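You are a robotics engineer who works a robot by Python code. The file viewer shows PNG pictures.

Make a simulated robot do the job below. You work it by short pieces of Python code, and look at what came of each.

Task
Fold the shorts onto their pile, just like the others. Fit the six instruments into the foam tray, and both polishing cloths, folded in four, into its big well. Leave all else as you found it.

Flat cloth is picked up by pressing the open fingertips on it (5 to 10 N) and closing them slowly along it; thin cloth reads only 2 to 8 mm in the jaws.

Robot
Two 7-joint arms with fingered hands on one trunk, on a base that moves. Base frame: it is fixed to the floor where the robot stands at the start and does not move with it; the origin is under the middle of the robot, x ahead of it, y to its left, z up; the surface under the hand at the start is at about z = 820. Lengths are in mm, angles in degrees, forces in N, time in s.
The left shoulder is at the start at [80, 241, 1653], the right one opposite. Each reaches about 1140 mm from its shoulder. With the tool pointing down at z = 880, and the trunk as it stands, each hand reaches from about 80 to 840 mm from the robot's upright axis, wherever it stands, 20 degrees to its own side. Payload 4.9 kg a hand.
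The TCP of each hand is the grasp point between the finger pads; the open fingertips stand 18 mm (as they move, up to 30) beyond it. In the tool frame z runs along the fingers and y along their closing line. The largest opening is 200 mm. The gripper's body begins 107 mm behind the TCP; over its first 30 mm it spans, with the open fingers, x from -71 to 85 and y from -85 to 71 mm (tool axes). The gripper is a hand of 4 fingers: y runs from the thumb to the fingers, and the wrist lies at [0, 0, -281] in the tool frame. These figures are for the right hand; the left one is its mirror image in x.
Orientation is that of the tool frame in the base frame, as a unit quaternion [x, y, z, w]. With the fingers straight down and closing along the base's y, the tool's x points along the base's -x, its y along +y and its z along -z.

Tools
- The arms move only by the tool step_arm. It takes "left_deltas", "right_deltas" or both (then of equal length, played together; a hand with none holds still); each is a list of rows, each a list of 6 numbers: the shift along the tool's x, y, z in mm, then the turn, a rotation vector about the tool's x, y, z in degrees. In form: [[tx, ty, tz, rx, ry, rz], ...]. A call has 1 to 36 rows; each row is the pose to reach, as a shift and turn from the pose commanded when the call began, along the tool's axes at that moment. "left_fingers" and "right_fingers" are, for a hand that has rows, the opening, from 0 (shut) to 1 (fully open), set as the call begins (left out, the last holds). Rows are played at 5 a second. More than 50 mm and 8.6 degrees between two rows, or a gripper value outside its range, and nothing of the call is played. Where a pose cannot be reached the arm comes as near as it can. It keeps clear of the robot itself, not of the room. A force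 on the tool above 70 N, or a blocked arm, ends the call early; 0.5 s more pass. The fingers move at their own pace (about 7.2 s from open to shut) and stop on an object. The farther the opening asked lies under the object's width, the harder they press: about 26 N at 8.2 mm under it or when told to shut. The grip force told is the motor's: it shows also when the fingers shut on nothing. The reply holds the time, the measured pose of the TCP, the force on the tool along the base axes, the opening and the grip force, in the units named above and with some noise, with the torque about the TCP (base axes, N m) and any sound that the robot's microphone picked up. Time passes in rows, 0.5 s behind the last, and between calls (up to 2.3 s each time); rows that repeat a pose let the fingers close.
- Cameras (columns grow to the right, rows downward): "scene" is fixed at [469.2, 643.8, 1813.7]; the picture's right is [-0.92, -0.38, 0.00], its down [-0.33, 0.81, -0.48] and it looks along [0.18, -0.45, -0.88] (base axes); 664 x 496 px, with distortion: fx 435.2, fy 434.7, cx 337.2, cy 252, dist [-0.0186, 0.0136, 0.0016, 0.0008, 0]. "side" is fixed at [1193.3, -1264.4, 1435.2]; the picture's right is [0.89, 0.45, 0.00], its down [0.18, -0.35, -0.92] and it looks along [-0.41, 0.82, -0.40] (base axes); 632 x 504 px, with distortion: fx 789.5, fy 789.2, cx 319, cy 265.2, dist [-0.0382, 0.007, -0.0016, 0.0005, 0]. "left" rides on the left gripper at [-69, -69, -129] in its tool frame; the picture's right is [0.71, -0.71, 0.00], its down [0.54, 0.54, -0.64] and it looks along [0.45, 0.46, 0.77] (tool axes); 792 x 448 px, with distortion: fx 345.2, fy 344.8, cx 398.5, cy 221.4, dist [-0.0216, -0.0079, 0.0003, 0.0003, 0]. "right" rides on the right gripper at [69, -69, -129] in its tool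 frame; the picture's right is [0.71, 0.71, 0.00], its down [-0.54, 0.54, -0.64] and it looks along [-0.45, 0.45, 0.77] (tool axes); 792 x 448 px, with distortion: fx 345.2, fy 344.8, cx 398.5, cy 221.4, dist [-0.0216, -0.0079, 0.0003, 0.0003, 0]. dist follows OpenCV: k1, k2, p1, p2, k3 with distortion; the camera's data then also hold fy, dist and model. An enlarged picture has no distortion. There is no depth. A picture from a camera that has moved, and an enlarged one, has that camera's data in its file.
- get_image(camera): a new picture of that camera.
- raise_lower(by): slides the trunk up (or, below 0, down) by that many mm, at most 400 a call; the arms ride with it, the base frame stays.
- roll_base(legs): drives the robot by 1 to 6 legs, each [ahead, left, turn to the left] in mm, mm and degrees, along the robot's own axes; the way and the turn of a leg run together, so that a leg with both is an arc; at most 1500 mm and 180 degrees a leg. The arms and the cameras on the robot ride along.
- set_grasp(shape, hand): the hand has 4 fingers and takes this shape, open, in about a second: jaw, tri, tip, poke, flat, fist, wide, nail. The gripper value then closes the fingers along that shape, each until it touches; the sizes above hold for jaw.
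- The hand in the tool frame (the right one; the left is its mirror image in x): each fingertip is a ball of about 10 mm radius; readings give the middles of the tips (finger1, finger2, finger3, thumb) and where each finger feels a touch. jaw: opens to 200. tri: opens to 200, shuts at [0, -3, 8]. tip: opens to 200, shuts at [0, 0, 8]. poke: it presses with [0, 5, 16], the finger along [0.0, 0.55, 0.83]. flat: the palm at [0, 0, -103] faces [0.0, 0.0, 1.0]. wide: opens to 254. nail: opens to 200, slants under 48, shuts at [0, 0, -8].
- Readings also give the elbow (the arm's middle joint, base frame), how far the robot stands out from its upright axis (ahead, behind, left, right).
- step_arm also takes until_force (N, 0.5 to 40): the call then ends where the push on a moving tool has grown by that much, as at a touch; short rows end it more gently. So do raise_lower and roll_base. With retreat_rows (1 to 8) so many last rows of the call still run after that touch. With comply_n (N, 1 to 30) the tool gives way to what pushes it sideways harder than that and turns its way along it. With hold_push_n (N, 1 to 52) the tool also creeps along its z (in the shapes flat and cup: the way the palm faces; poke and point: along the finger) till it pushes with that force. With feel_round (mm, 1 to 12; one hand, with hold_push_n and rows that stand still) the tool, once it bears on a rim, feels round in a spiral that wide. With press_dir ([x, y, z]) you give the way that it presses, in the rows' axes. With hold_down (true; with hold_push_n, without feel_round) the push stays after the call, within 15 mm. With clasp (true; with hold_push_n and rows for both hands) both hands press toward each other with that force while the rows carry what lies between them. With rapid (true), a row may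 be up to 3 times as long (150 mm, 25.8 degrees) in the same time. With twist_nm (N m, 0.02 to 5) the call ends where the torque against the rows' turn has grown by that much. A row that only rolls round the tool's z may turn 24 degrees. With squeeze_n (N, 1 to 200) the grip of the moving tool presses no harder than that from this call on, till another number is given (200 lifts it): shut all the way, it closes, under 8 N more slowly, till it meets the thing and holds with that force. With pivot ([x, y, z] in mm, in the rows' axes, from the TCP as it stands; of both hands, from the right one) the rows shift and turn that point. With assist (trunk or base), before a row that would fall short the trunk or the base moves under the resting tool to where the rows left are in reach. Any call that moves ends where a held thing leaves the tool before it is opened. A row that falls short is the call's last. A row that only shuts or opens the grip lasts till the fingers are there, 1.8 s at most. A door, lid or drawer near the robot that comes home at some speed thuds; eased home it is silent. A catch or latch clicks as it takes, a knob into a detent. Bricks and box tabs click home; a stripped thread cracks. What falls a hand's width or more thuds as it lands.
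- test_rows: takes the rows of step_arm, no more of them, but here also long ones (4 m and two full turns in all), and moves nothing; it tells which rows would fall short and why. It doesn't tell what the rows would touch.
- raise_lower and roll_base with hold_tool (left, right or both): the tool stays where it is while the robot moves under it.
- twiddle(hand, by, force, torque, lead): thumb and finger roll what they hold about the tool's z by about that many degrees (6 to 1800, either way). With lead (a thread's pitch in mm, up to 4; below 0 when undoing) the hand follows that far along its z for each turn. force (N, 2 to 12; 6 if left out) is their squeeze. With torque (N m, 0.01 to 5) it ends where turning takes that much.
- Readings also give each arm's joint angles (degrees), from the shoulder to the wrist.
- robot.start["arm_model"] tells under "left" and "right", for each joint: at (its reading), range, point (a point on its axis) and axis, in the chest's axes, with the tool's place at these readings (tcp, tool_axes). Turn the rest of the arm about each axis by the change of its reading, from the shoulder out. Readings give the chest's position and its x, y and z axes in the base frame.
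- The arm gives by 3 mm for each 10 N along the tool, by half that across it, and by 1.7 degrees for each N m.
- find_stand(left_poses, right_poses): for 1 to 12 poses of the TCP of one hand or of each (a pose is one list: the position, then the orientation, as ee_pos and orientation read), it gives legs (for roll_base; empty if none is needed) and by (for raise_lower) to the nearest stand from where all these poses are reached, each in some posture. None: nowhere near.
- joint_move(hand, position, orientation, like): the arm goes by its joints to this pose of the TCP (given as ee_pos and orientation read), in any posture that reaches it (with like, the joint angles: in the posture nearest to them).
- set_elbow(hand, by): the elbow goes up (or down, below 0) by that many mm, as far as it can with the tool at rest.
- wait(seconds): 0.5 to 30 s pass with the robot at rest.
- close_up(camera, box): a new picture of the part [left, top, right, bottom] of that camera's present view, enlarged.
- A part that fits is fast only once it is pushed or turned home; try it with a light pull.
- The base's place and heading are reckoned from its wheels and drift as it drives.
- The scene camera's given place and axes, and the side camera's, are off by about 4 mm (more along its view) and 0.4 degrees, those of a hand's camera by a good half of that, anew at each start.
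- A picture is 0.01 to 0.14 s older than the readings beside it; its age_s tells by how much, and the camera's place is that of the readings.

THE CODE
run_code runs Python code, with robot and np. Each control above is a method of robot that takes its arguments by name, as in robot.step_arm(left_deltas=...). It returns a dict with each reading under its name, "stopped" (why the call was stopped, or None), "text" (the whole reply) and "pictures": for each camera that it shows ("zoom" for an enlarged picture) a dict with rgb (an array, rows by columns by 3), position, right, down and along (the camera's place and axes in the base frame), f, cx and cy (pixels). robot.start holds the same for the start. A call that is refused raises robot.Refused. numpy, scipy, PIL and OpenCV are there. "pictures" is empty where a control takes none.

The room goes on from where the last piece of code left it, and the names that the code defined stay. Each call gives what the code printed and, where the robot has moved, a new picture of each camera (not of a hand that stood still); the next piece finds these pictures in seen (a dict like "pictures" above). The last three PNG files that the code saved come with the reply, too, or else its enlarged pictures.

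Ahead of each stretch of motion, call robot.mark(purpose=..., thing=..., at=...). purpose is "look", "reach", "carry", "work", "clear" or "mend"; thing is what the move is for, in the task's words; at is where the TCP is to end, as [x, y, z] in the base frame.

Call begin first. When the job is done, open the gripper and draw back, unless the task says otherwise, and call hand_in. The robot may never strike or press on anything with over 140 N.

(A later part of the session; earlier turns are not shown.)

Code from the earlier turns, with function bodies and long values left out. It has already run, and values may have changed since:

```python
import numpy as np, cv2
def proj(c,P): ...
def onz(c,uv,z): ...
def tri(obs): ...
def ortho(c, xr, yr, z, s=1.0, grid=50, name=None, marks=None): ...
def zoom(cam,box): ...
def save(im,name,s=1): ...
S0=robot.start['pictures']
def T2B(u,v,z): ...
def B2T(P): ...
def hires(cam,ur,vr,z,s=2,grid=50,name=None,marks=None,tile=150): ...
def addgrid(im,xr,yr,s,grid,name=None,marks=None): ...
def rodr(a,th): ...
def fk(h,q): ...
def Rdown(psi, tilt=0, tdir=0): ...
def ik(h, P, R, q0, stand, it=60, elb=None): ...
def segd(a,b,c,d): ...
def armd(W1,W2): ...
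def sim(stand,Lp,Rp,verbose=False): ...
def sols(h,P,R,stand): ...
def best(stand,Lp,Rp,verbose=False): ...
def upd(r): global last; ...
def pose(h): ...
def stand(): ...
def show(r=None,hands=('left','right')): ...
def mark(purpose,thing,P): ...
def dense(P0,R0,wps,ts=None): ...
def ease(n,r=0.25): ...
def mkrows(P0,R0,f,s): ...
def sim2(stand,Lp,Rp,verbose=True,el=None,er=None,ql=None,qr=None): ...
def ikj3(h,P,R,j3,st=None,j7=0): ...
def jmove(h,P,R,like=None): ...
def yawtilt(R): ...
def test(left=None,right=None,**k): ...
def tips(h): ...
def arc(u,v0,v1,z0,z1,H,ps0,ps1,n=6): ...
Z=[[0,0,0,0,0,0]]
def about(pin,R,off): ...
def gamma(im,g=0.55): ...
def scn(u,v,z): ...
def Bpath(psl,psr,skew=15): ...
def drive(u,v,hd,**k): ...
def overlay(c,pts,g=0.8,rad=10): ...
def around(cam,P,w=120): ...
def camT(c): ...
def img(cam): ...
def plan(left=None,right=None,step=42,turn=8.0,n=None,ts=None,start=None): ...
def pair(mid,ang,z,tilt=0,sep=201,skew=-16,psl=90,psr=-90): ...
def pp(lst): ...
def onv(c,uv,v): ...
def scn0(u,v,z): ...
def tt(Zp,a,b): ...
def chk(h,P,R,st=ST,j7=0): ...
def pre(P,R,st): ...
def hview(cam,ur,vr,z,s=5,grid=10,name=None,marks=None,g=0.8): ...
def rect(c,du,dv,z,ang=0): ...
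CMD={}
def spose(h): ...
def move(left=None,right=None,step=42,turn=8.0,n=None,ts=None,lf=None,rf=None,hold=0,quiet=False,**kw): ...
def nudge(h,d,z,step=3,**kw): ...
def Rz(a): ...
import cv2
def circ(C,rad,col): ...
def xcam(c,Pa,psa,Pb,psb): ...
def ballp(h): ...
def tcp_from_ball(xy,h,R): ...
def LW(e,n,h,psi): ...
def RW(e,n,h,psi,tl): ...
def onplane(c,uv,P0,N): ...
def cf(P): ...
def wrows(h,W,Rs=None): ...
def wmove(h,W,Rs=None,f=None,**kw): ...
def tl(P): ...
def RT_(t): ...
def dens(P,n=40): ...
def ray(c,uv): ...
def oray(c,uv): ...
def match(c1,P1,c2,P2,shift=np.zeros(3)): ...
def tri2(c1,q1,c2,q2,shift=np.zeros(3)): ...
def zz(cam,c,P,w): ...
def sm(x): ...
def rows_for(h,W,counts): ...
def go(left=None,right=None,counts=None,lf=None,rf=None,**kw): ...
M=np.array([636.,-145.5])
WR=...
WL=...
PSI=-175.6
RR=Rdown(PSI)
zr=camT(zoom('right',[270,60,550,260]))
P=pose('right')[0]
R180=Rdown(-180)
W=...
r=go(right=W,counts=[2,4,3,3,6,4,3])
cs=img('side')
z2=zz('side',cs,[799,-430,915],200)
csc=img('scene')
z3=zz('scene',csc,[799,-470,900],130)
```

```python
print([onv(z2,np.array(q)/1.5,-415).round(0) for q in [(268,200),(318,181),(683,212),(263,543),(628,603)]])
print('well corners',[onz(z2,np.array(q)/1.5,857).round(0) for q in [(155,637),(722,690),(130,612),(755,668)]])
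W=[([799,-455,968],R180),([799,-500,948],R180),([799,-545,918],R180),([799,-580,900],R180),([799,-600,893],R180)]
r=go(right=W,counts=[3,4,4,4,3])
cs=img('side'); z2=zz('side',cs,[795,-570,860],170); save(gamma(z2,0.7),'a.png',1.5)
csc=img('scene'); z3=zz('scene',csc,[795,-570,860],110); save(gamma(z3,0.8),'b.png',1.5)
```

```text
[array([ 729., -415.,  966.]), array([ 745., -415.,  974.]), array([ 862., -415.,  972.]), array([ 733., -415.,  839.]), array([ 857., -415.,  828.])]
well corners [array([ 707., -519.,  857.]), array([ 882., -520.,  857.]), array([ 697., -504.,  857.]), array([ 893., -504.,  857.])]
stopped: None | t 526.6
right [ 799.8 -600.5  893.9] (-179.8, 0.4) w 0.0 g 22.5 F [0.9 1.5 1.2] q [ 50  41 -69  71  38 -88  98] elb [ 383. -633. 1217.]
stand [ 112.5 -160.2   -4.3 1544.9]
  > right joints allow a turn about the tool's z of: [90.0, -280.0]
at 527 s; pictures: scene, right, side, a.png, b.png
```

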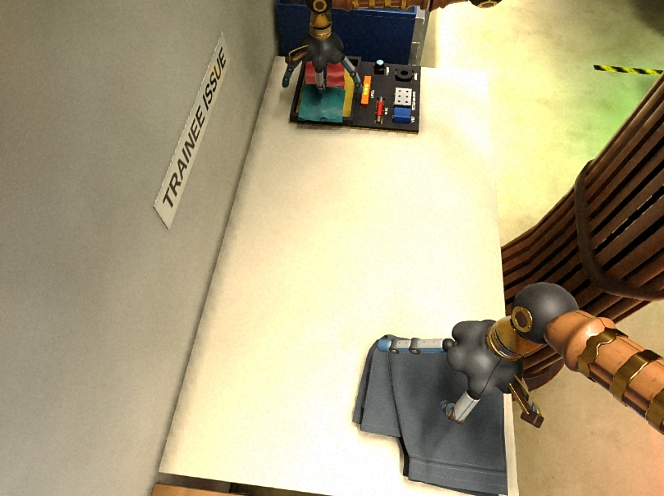

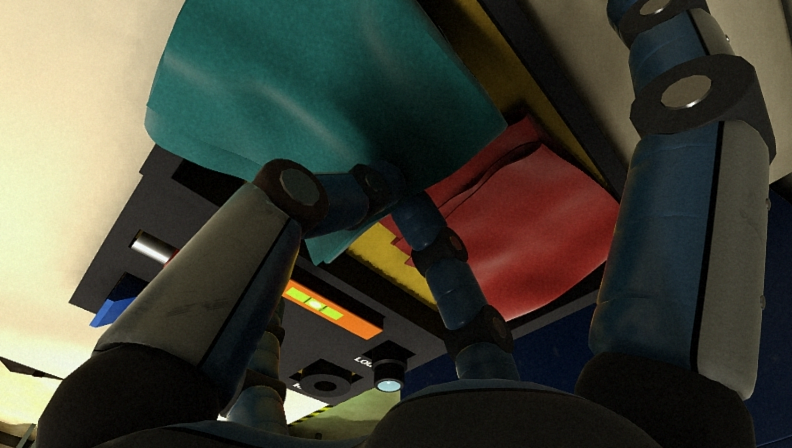

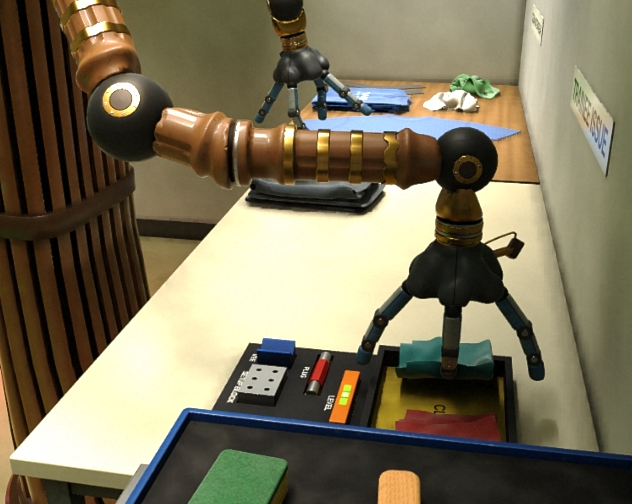

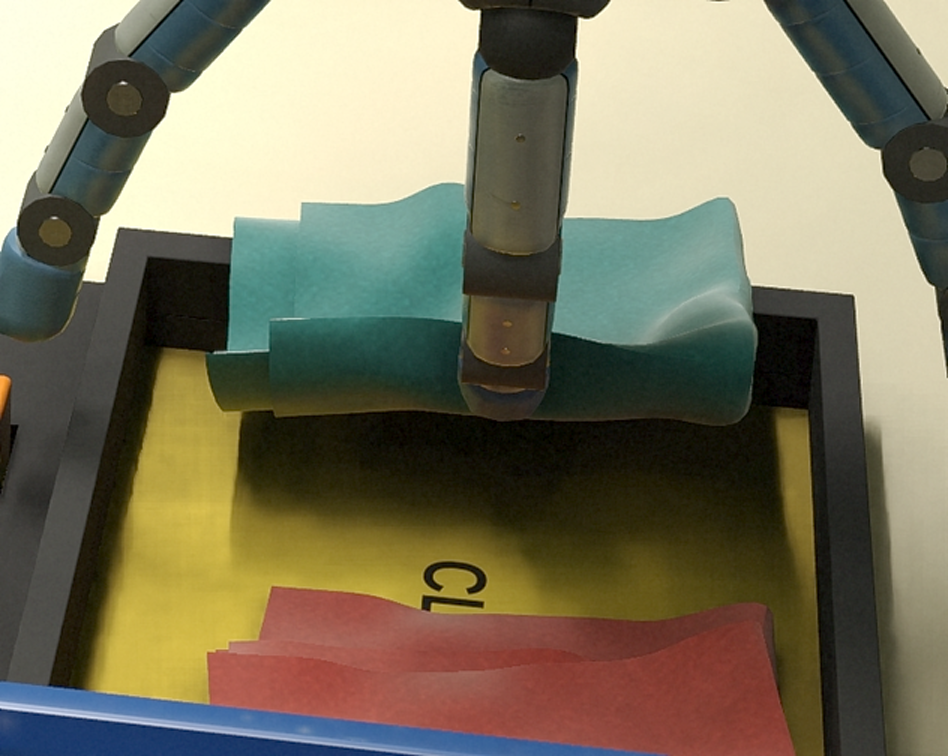

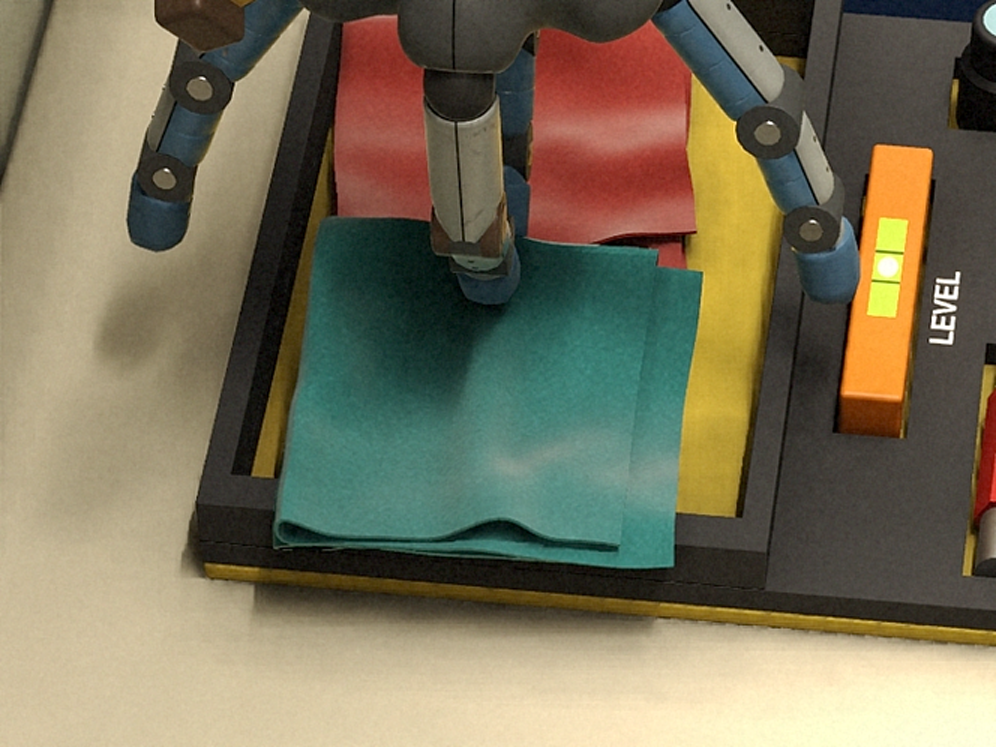

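```python
W=[([798,-616,889],R180),([798,-628,884],R180),([798,-631,877],R180),([798,-631,877],R180)]
r=go(right=W,counts=[3,3,2,1])
cs=img('side'); z2=zz('side',cs,[795,-590,850],170); save(gamma(z2,0.7),'a.png',1.5)
csc=img('scene'); z3=zz('scene',csc,[795,-590,850],110); save(gamma(z3,0.8),'b.png',1.5)
```

```text
stopped: None | t 528.7
right [ 798.7 -631.3  878.1] (-179.8, 0.4) w 0.0 g 21.8 F [0.4 1.8 1.6] q [ 50  41 -68  67  38 -86  94] elb [ 383. -636. 1220.]
stand [ 112.5 -160.2   -4.3 1544.9]
  > right joints allow a turn about the tool's z of: [90.0, -280.0]
at 529 s; pictures: scene, right, side, a.png, b.png
```

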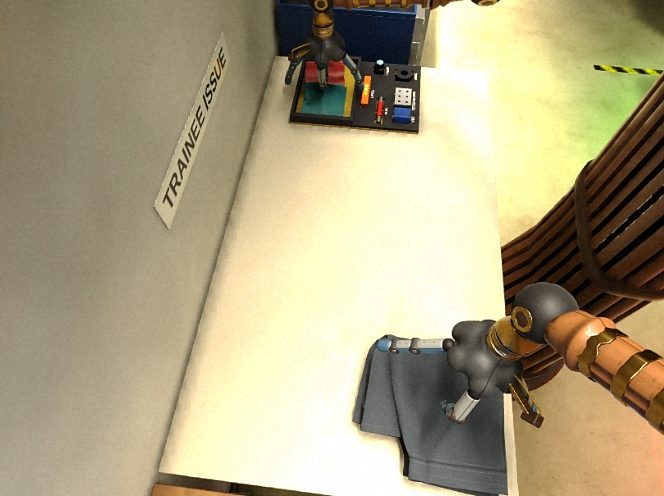

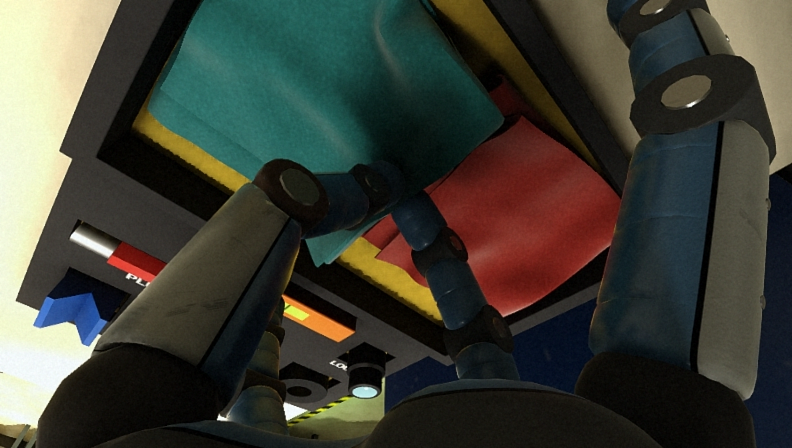

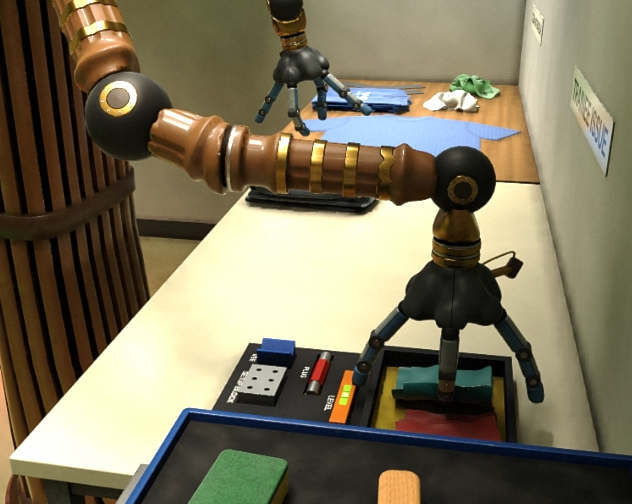

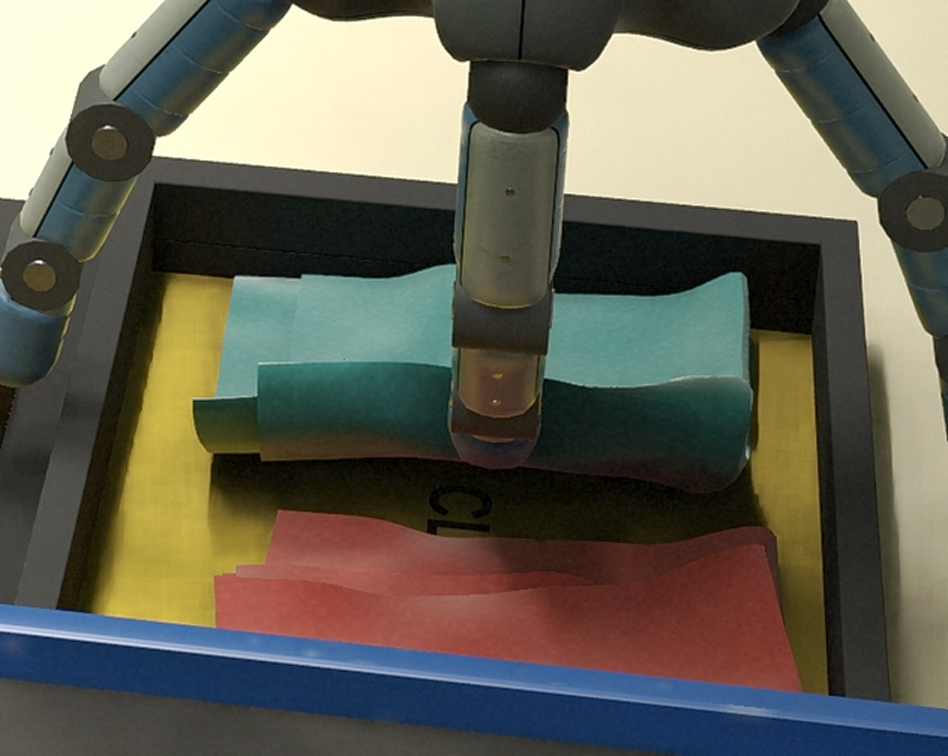

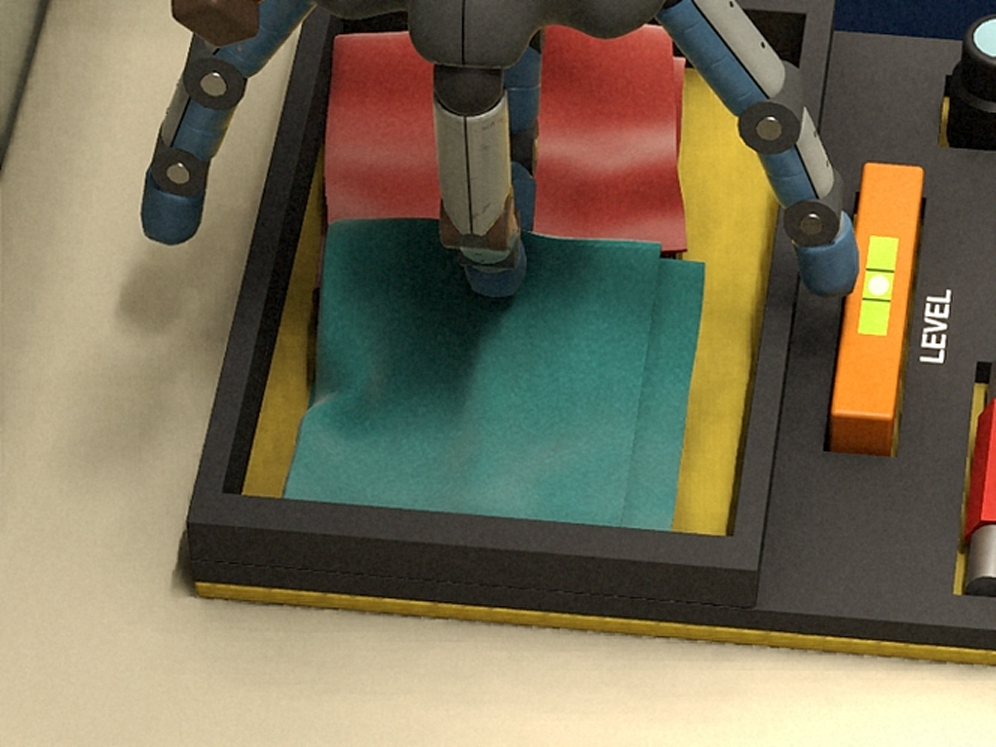

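```python
W=[([798,-651,878],R180),([798,-660,892],R180),([798,-660,925],R180),([790,-650,985],R180)]
mark('clear','teal polishing cloth',W[-1][0])
r=go(right=W,counts=[6,2,2,3],rf=0.2)
cs=img('side'); z2=zz('side',cs,[795,-600,850],170); save(gamma(z2,0.7),'a.png',1.5)
csc=img('scene'); z3=zz('scene',csc,[795,-640,840],110); save(gamma(z3,0.8),'b.png',1.5)
hview('right',(680,910),(-810,-490),836,s=3.5,grid=20,name='c.png',g=0.6);
```

```text
stopped: None | t 531.8
right [ 790.2 -650.5  986.4] (-179.8, 0.5) w 40.7 g 0.1 F [ 0.8  0.4 -0.5] q [ 55  45 -67  80  41 -98  96] elb [ 372. -670. 1239.]
stand [ 112.5 -160.2   -4.3 1544.9]
  > right joints allow a turn about the tool's z of: [90.0, -280.0]
at 532 s; pictures: scene, right, side, a.png, b.png, c.png
```

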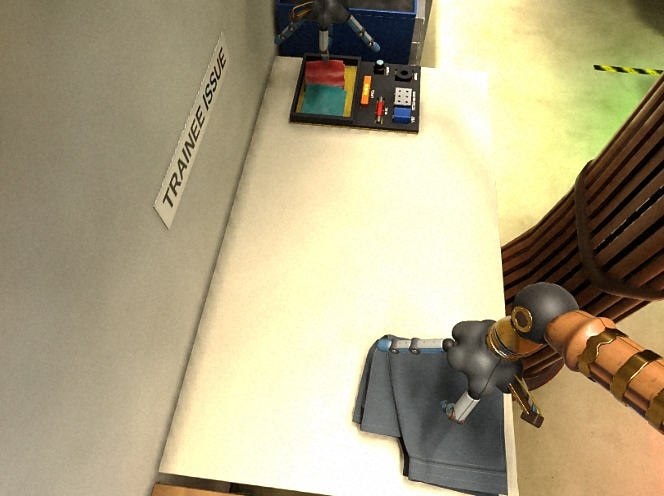

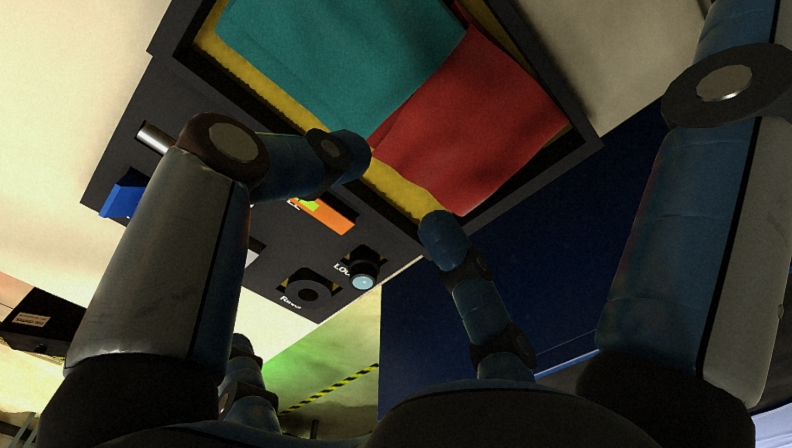

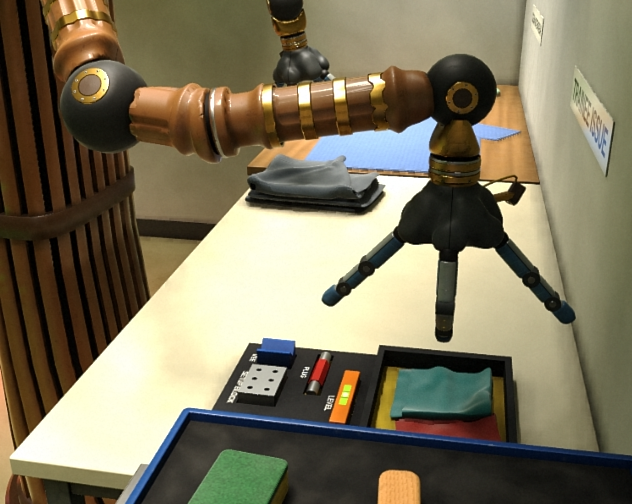

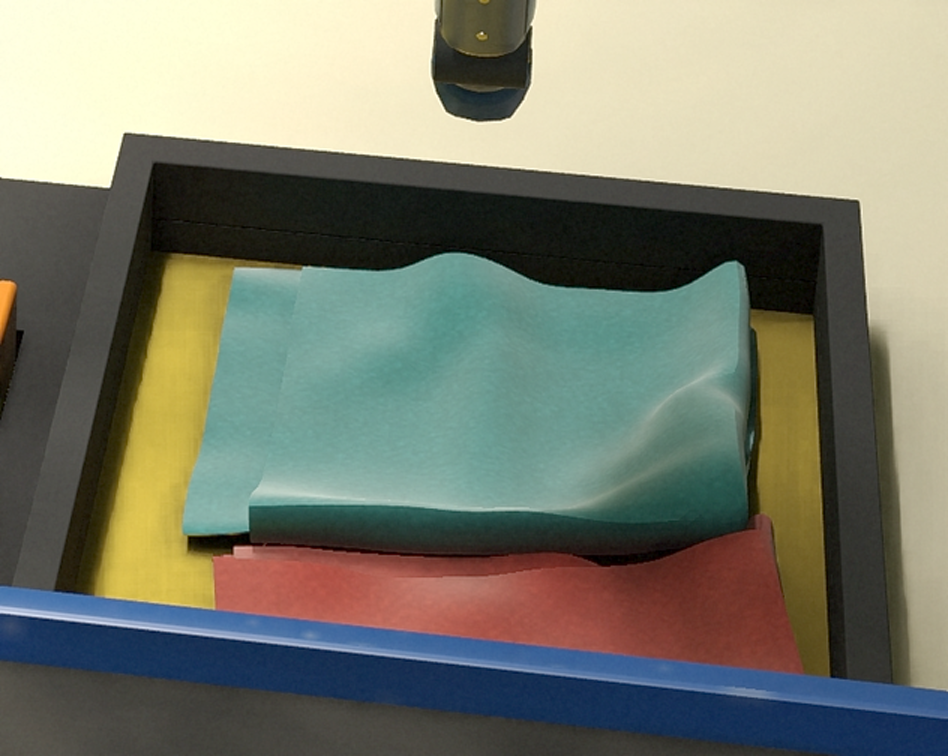

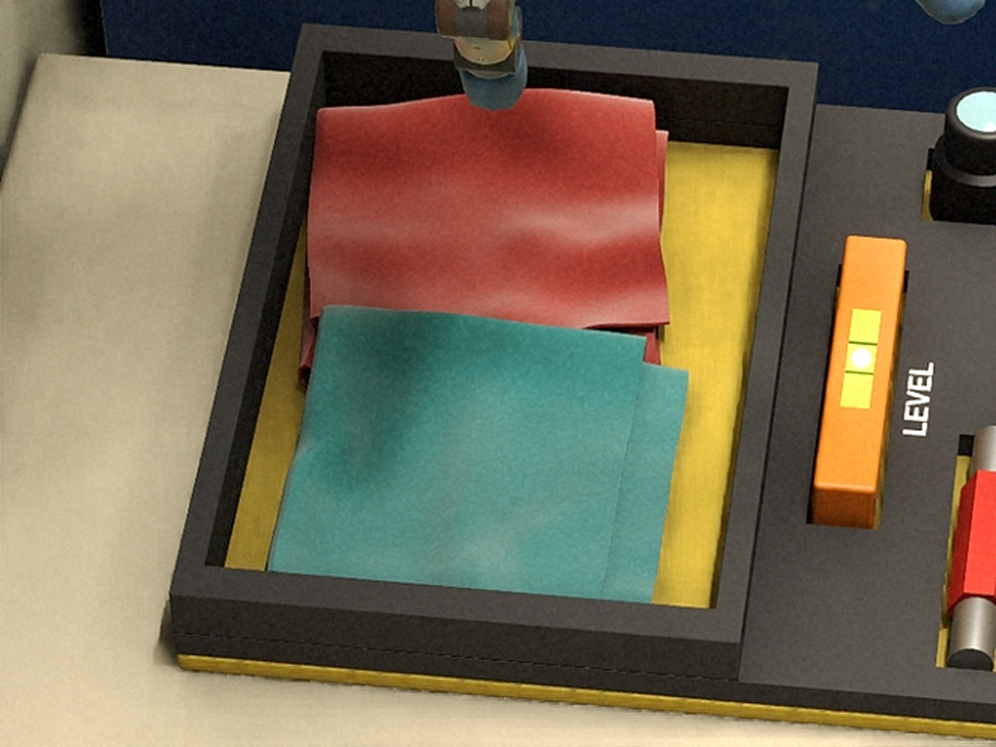

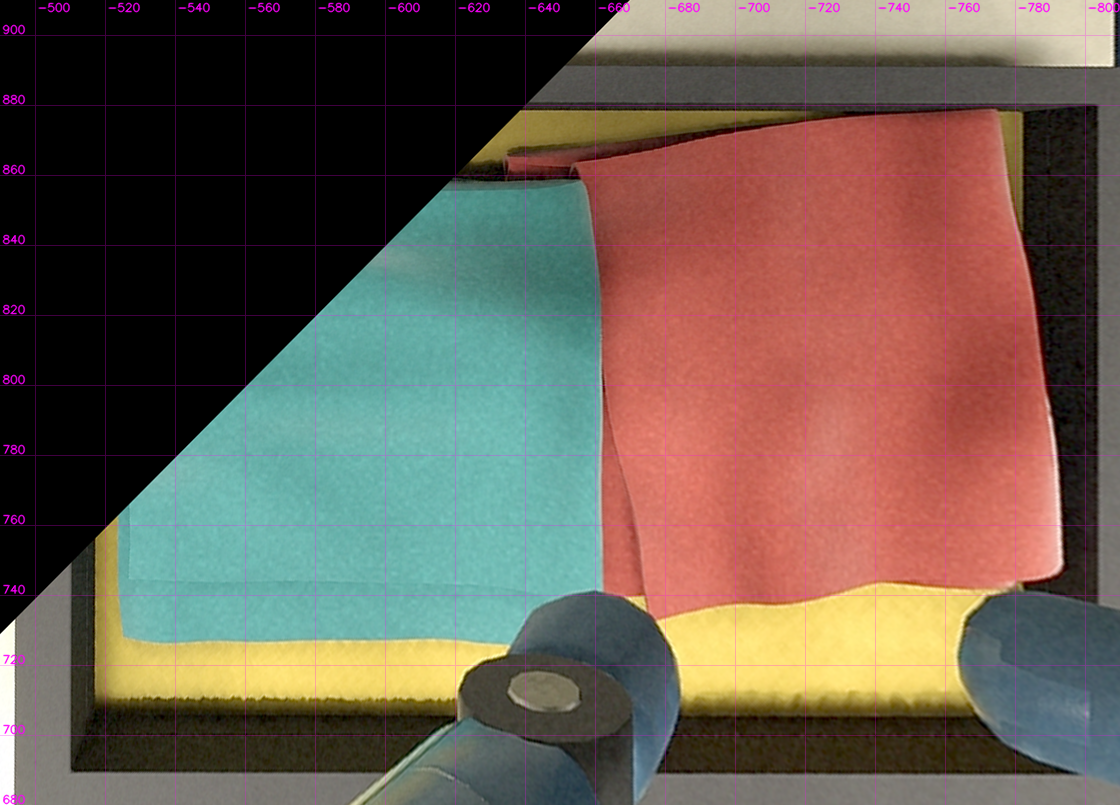

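```python
cr=img('right'); zr=camT(zoom('right',[330,0,620,230])); save(gamma(zr,0.5),'a.png',1.5)
csc=img('scene'); z3=zz('scene',csc,[800,-690,845],76); save(gamma(z3,0.7),'b.png',1.5)
cs=img('side'); z2=zz('side',cs,[810,-620,845],106); save(gamma(z2,0.7),'c.png',1.5)
```

```text
at 532 s; pictures: a.png, b.png, c.png
```

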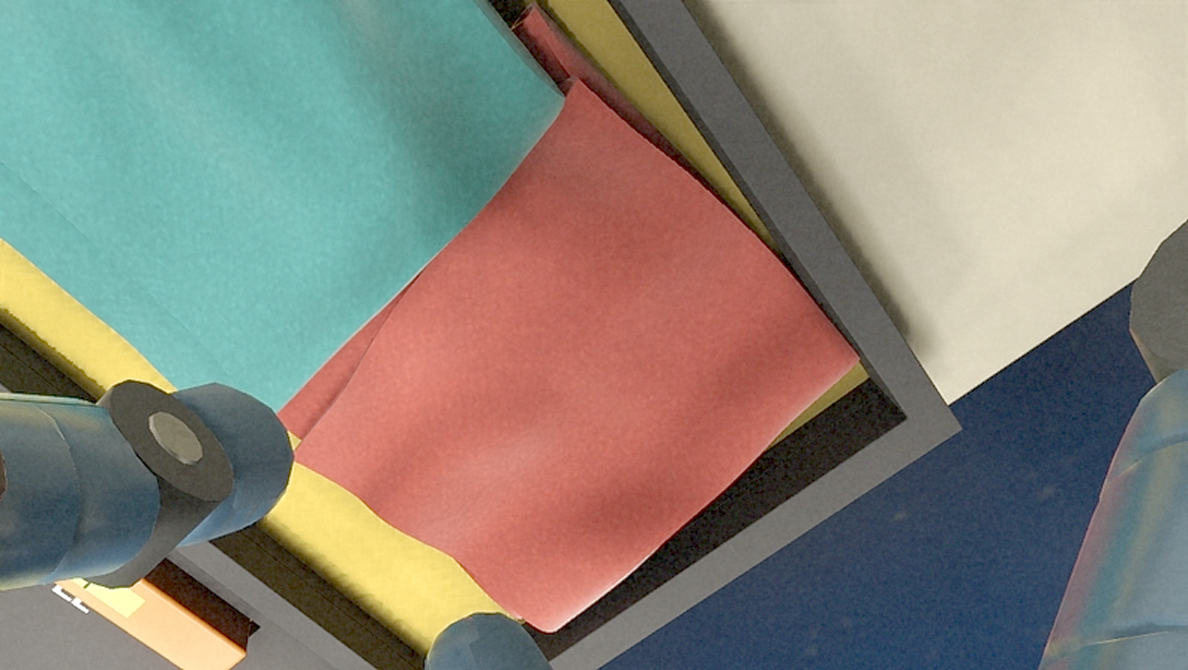

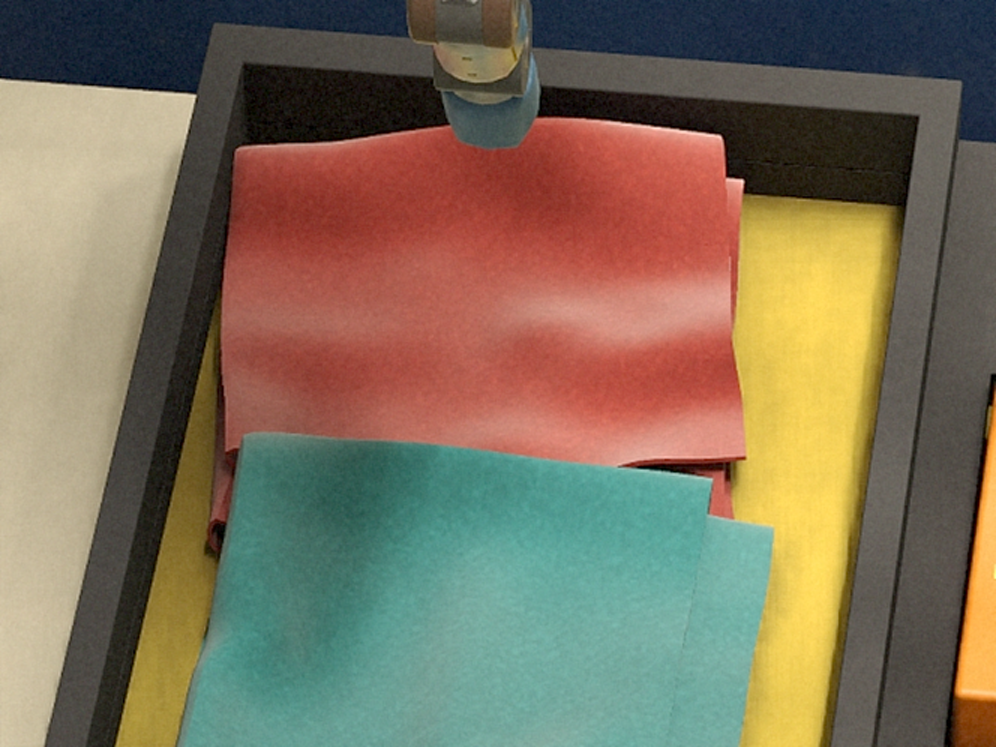

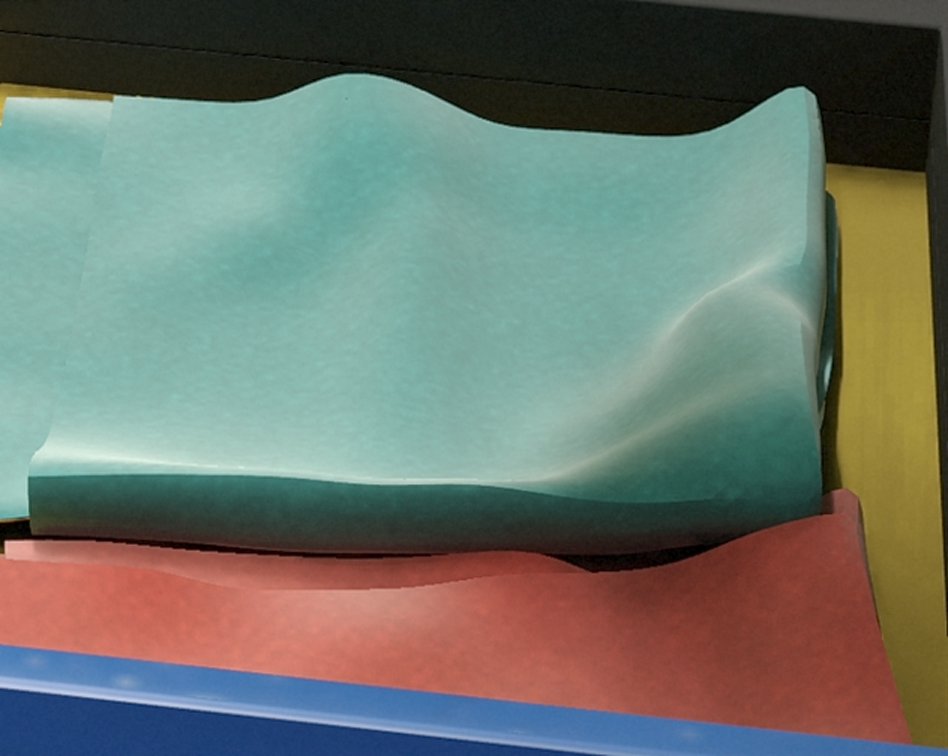

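```python
f=lambda q:np.array(q,float)/1.5
print('rim corner far+u',tri([(zr,f((906,417))),(z3,f((245,64)))]))
print('red crease +u',tri([(zr,f((858,357))),(z3,f((236,150)))]))
print('red crease -u',tri([(zr,f((553,631))),(z3,f((722,137)))]))
print('red top corner -u',tri([(zr,f((297,460))),(z3,f((745,457)))]))
print('red upper end +u',tri([(zr,f((578,80))),(z2,f((845,490)))]))
print('teal crease +u',tri([(zr,f((565,97))),(z3,f((246,435)))]),tri([(zr,f((565,97))),(z2,f((818,508)))]))
print('teal crease -u',tri([(z3,f((712,479))),(z2,f((29,478)))]))
for v in (-590,-600,-610,-620): print('teal bump',onv(z2,f((735,285)),v).round(0))
for v in (-525,-530): print('teal ends',onv(z2,f((358,74)),v).round(0),onv(z2,f((803,88)),v).round(0))
z4=zz('scene',csc,[830,-590,845],76); save(gamma(z4,0.7),'b.png',1.5)
for v in (-580,-590,-600,-610,-620): print(v,(proj(z4,onv(z2,f((735,285)),v)-[3.5,0,0])*1.5).round())
```

```text
rim corner far+u (array([ 878.82722446, -789.83231599,  852.79203244]), [0.0, 0.0])
red crease +u (array([ 878.46032613, -768.86401721,  843.20179736]), [0.2, 0.2])
red crease -u (array([ 753.42981518, -783.4373275 ,  847.63004081]), [0.9, 0.9])
red top corner -u (array([ 735.8148408 , -676.56264552,  838.1468574 ]), [1.2, 1.2])
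red upper end +u (array([ 864.36557954, -651.05035352,  851.84733122]), [1.2, 1.2])
teal crease +u (array([ 858.4353374 , -651.41463789,  853.17079256]), [0.4, 0.4]) (array([ 860.29966401, -652.47412463,  849.18742262]), [1.5, 1.5])
teal crease -u (array([ 744.30623518, -659.17220023,  844.36060971]), [1.1, 1.1])
teal bump [ 850. -590.  848.]
teal bump [ 849. -600.  854.]
teal bump [ 849. -610.  860.]
teal bump [ 848. -620.  866.]
teal ends [ 789. -525.  841.] [ 861. -525.  847.]
teal ends [ 789. -530.  844.] [ 861. -530.  850.]
-580 [423. 409.]
-590 [429. 360.]
-600 [436. 312.]
-610 [442. 263.]
-620 [449. 215.]
at 532 s; pictures: b.png
```

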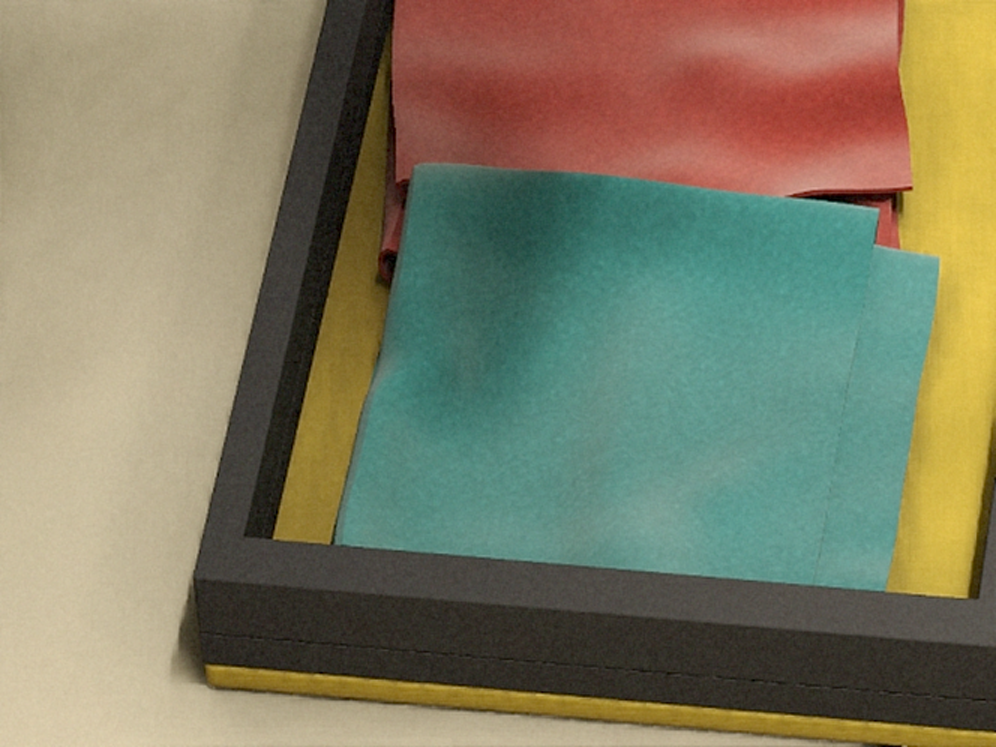

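```python
zo=zz('side',cs,[795,-570,860],170)
for q,z in (((272,587),832),((272,587),835),((230,641),835),((230,641),838),((215,650),838),((208,653),840),((765,603),840)): print(q,z,onz(zo,f(q),z).round(1))
z5=zz('scene',csc,[740,-660,838],40); save(gamma(z5,0.7),'a.png',1.5)
z6=zz('side',cs,[740,-660,838],50); save(gamma(z6,0.7),'b.png',1.5)
```

```text
(272, 587) 832 [ 750.6 -632.6  832. ]
(272, 587) 835 [ 750.8 -637.1  835. ]
(230, 641) 835 [ 742.8 -662.1  835. ]
(230, 641) 838 [ 743.1 -666.5  838. ]
(215, 650) 838 [ 739.9 -670.9  838. ]
(208, 653) 840 [ 738.6 -675.3  840. ]
(765, 603) 840 [ 868.8 -629.6  840. ]
at 532 s; pictures: a.png, b.png
```

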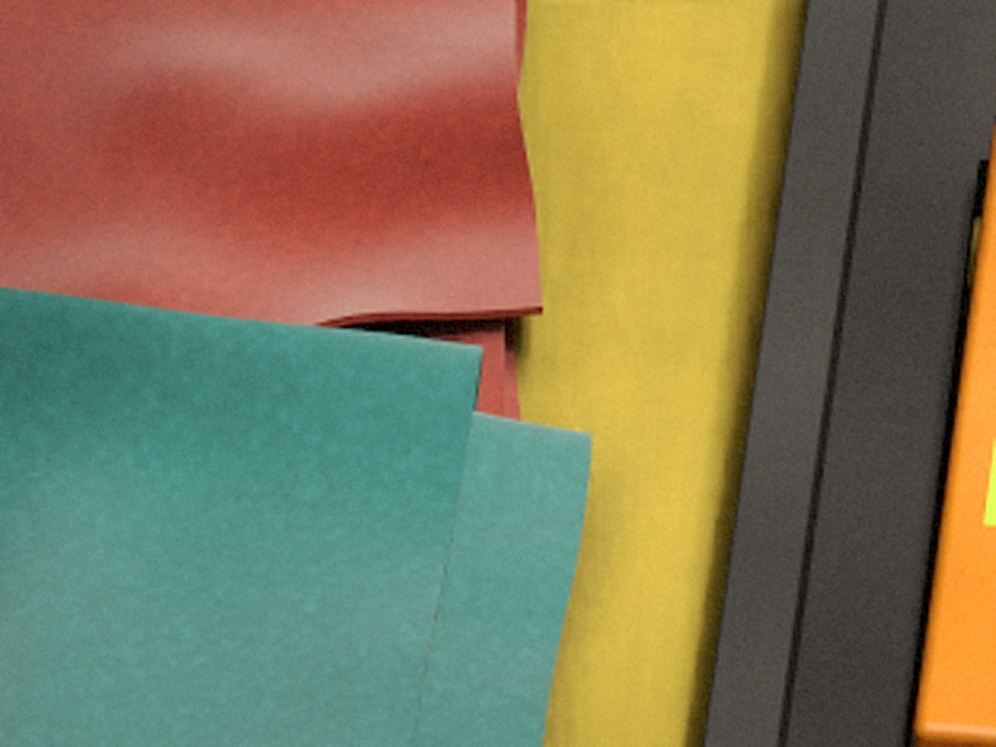

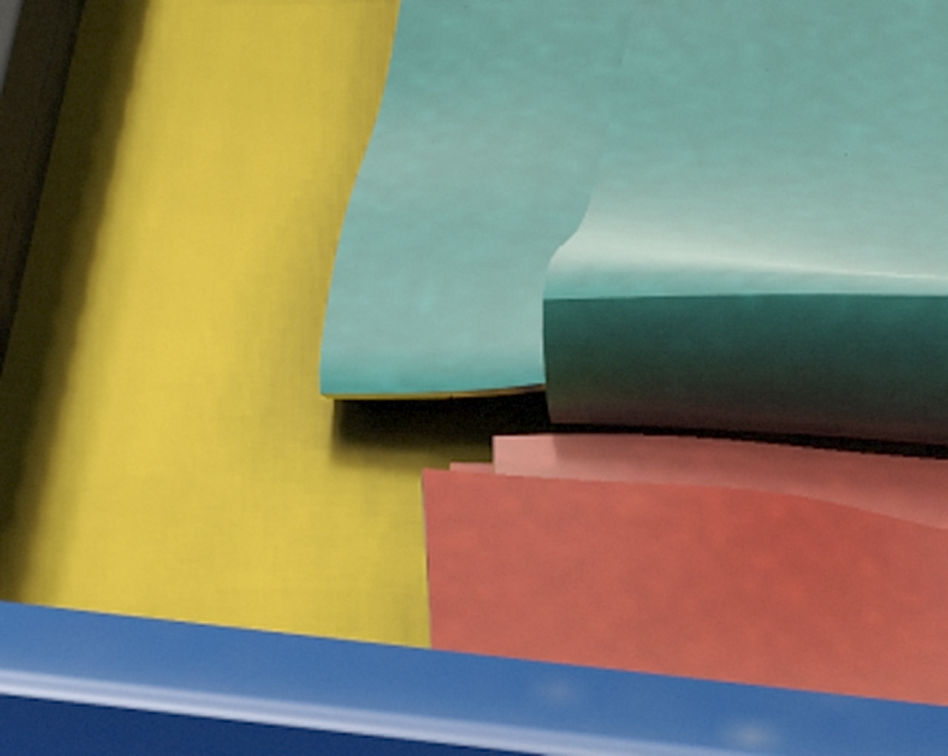

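```python
W=[([740,-610,1015],Rdown(-175)),([600,-500,1025],Rdown(-160,6,-30)),([480,-430,1020],Rdown(-145,12,-30))]
t=test(right=W)
if 'short' not in t['text']:
    mark('clear','teal polishing cloth',W[-1][0])
    r=move(right=W,step=36,rf=0.4,squeeze_n=200)
    csc=img('scene'); cs=img('side')
    z3=zz('scene',csc,[690,-650,845],170); save(gamma(z3,0.7),'a.png',1.5)
    z4=zz('scene',csc,[450,300,850],250); save(gamma(z4,0.7),'b.png',1.5)
    a=np.hstack([S0['scene']['rgb'],csc['rgb']]); Hh=a.shape[1]
    b=np.hstack([S0['side']['rgb'],cs['rgb']]); b=cv2.resize(b,(Hh,int(b.shape[0]*Hh/b.shape[1])))
    save(np.vstack([a,b]),'c.png',1)
```

```text
12 rows; every row is in reach
stopped: None | t 534.8
right [ 479.6 -429.3 1019.6] (-145.8, 12.3) w 80.2 g 0.0 F [ 2.3 -0.1  2.1] q [  86   53 -129  143   26 -100  114] elb [ 204. -749. 1255.]
stand [ 112.5 -160.2   -4.3 1544.7]
  > right joints allow a turn about the tool's z of: [80.0, -340.0]
at 535 s; pictures: scene, right, side, a.png, b.png, c.png
```

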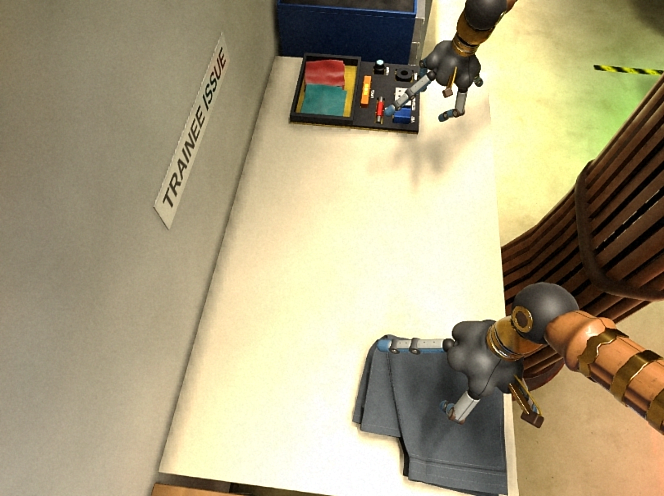

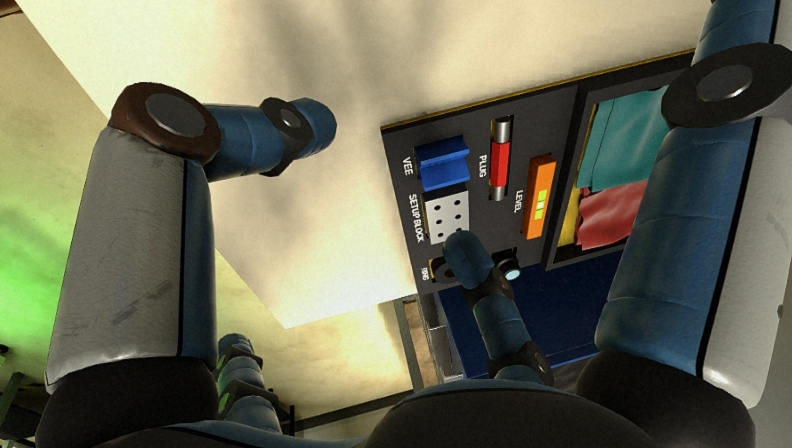

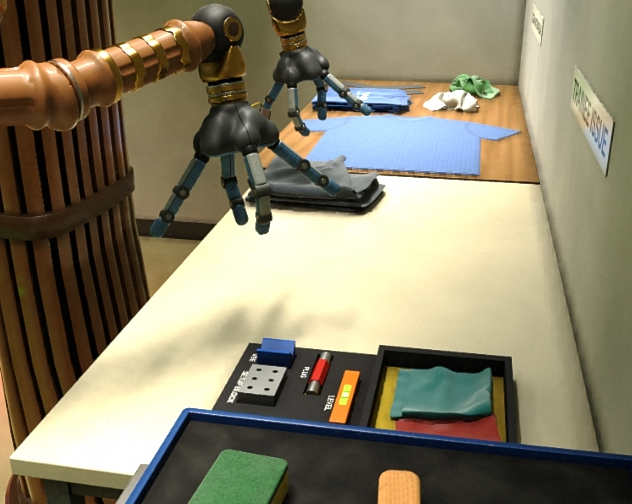

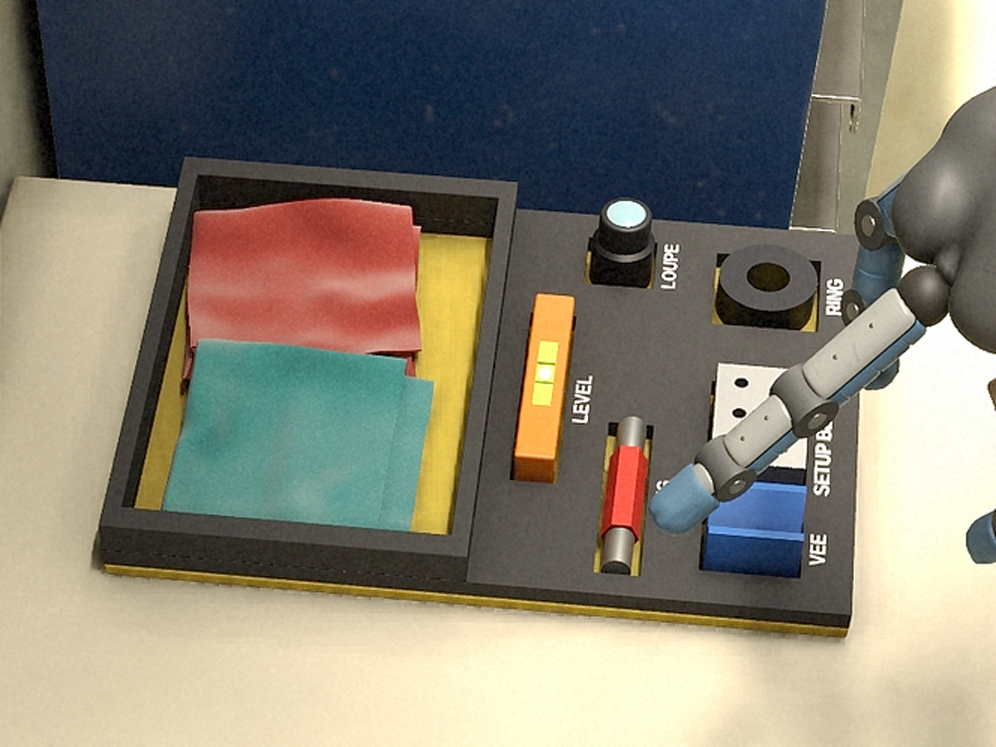

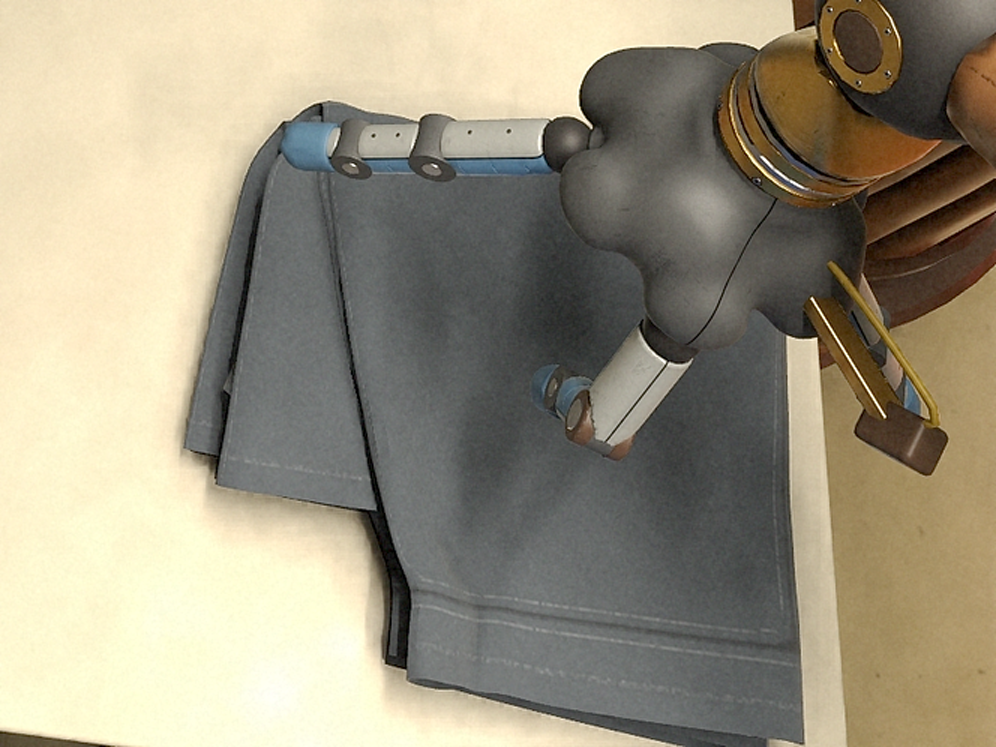

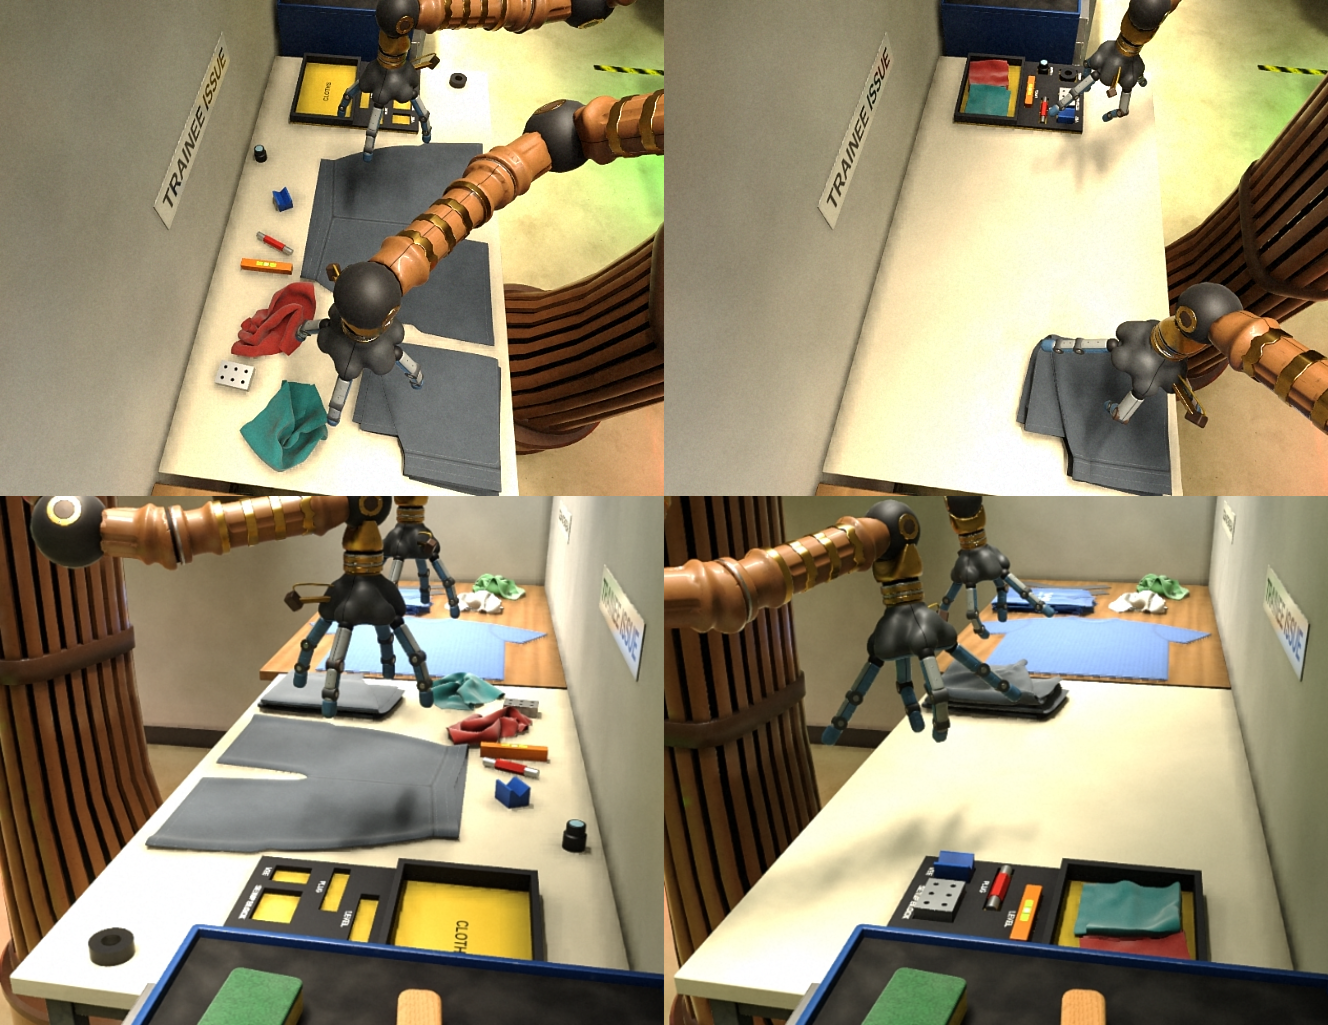

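Request:
hand_in()

```text
Handed in.
```

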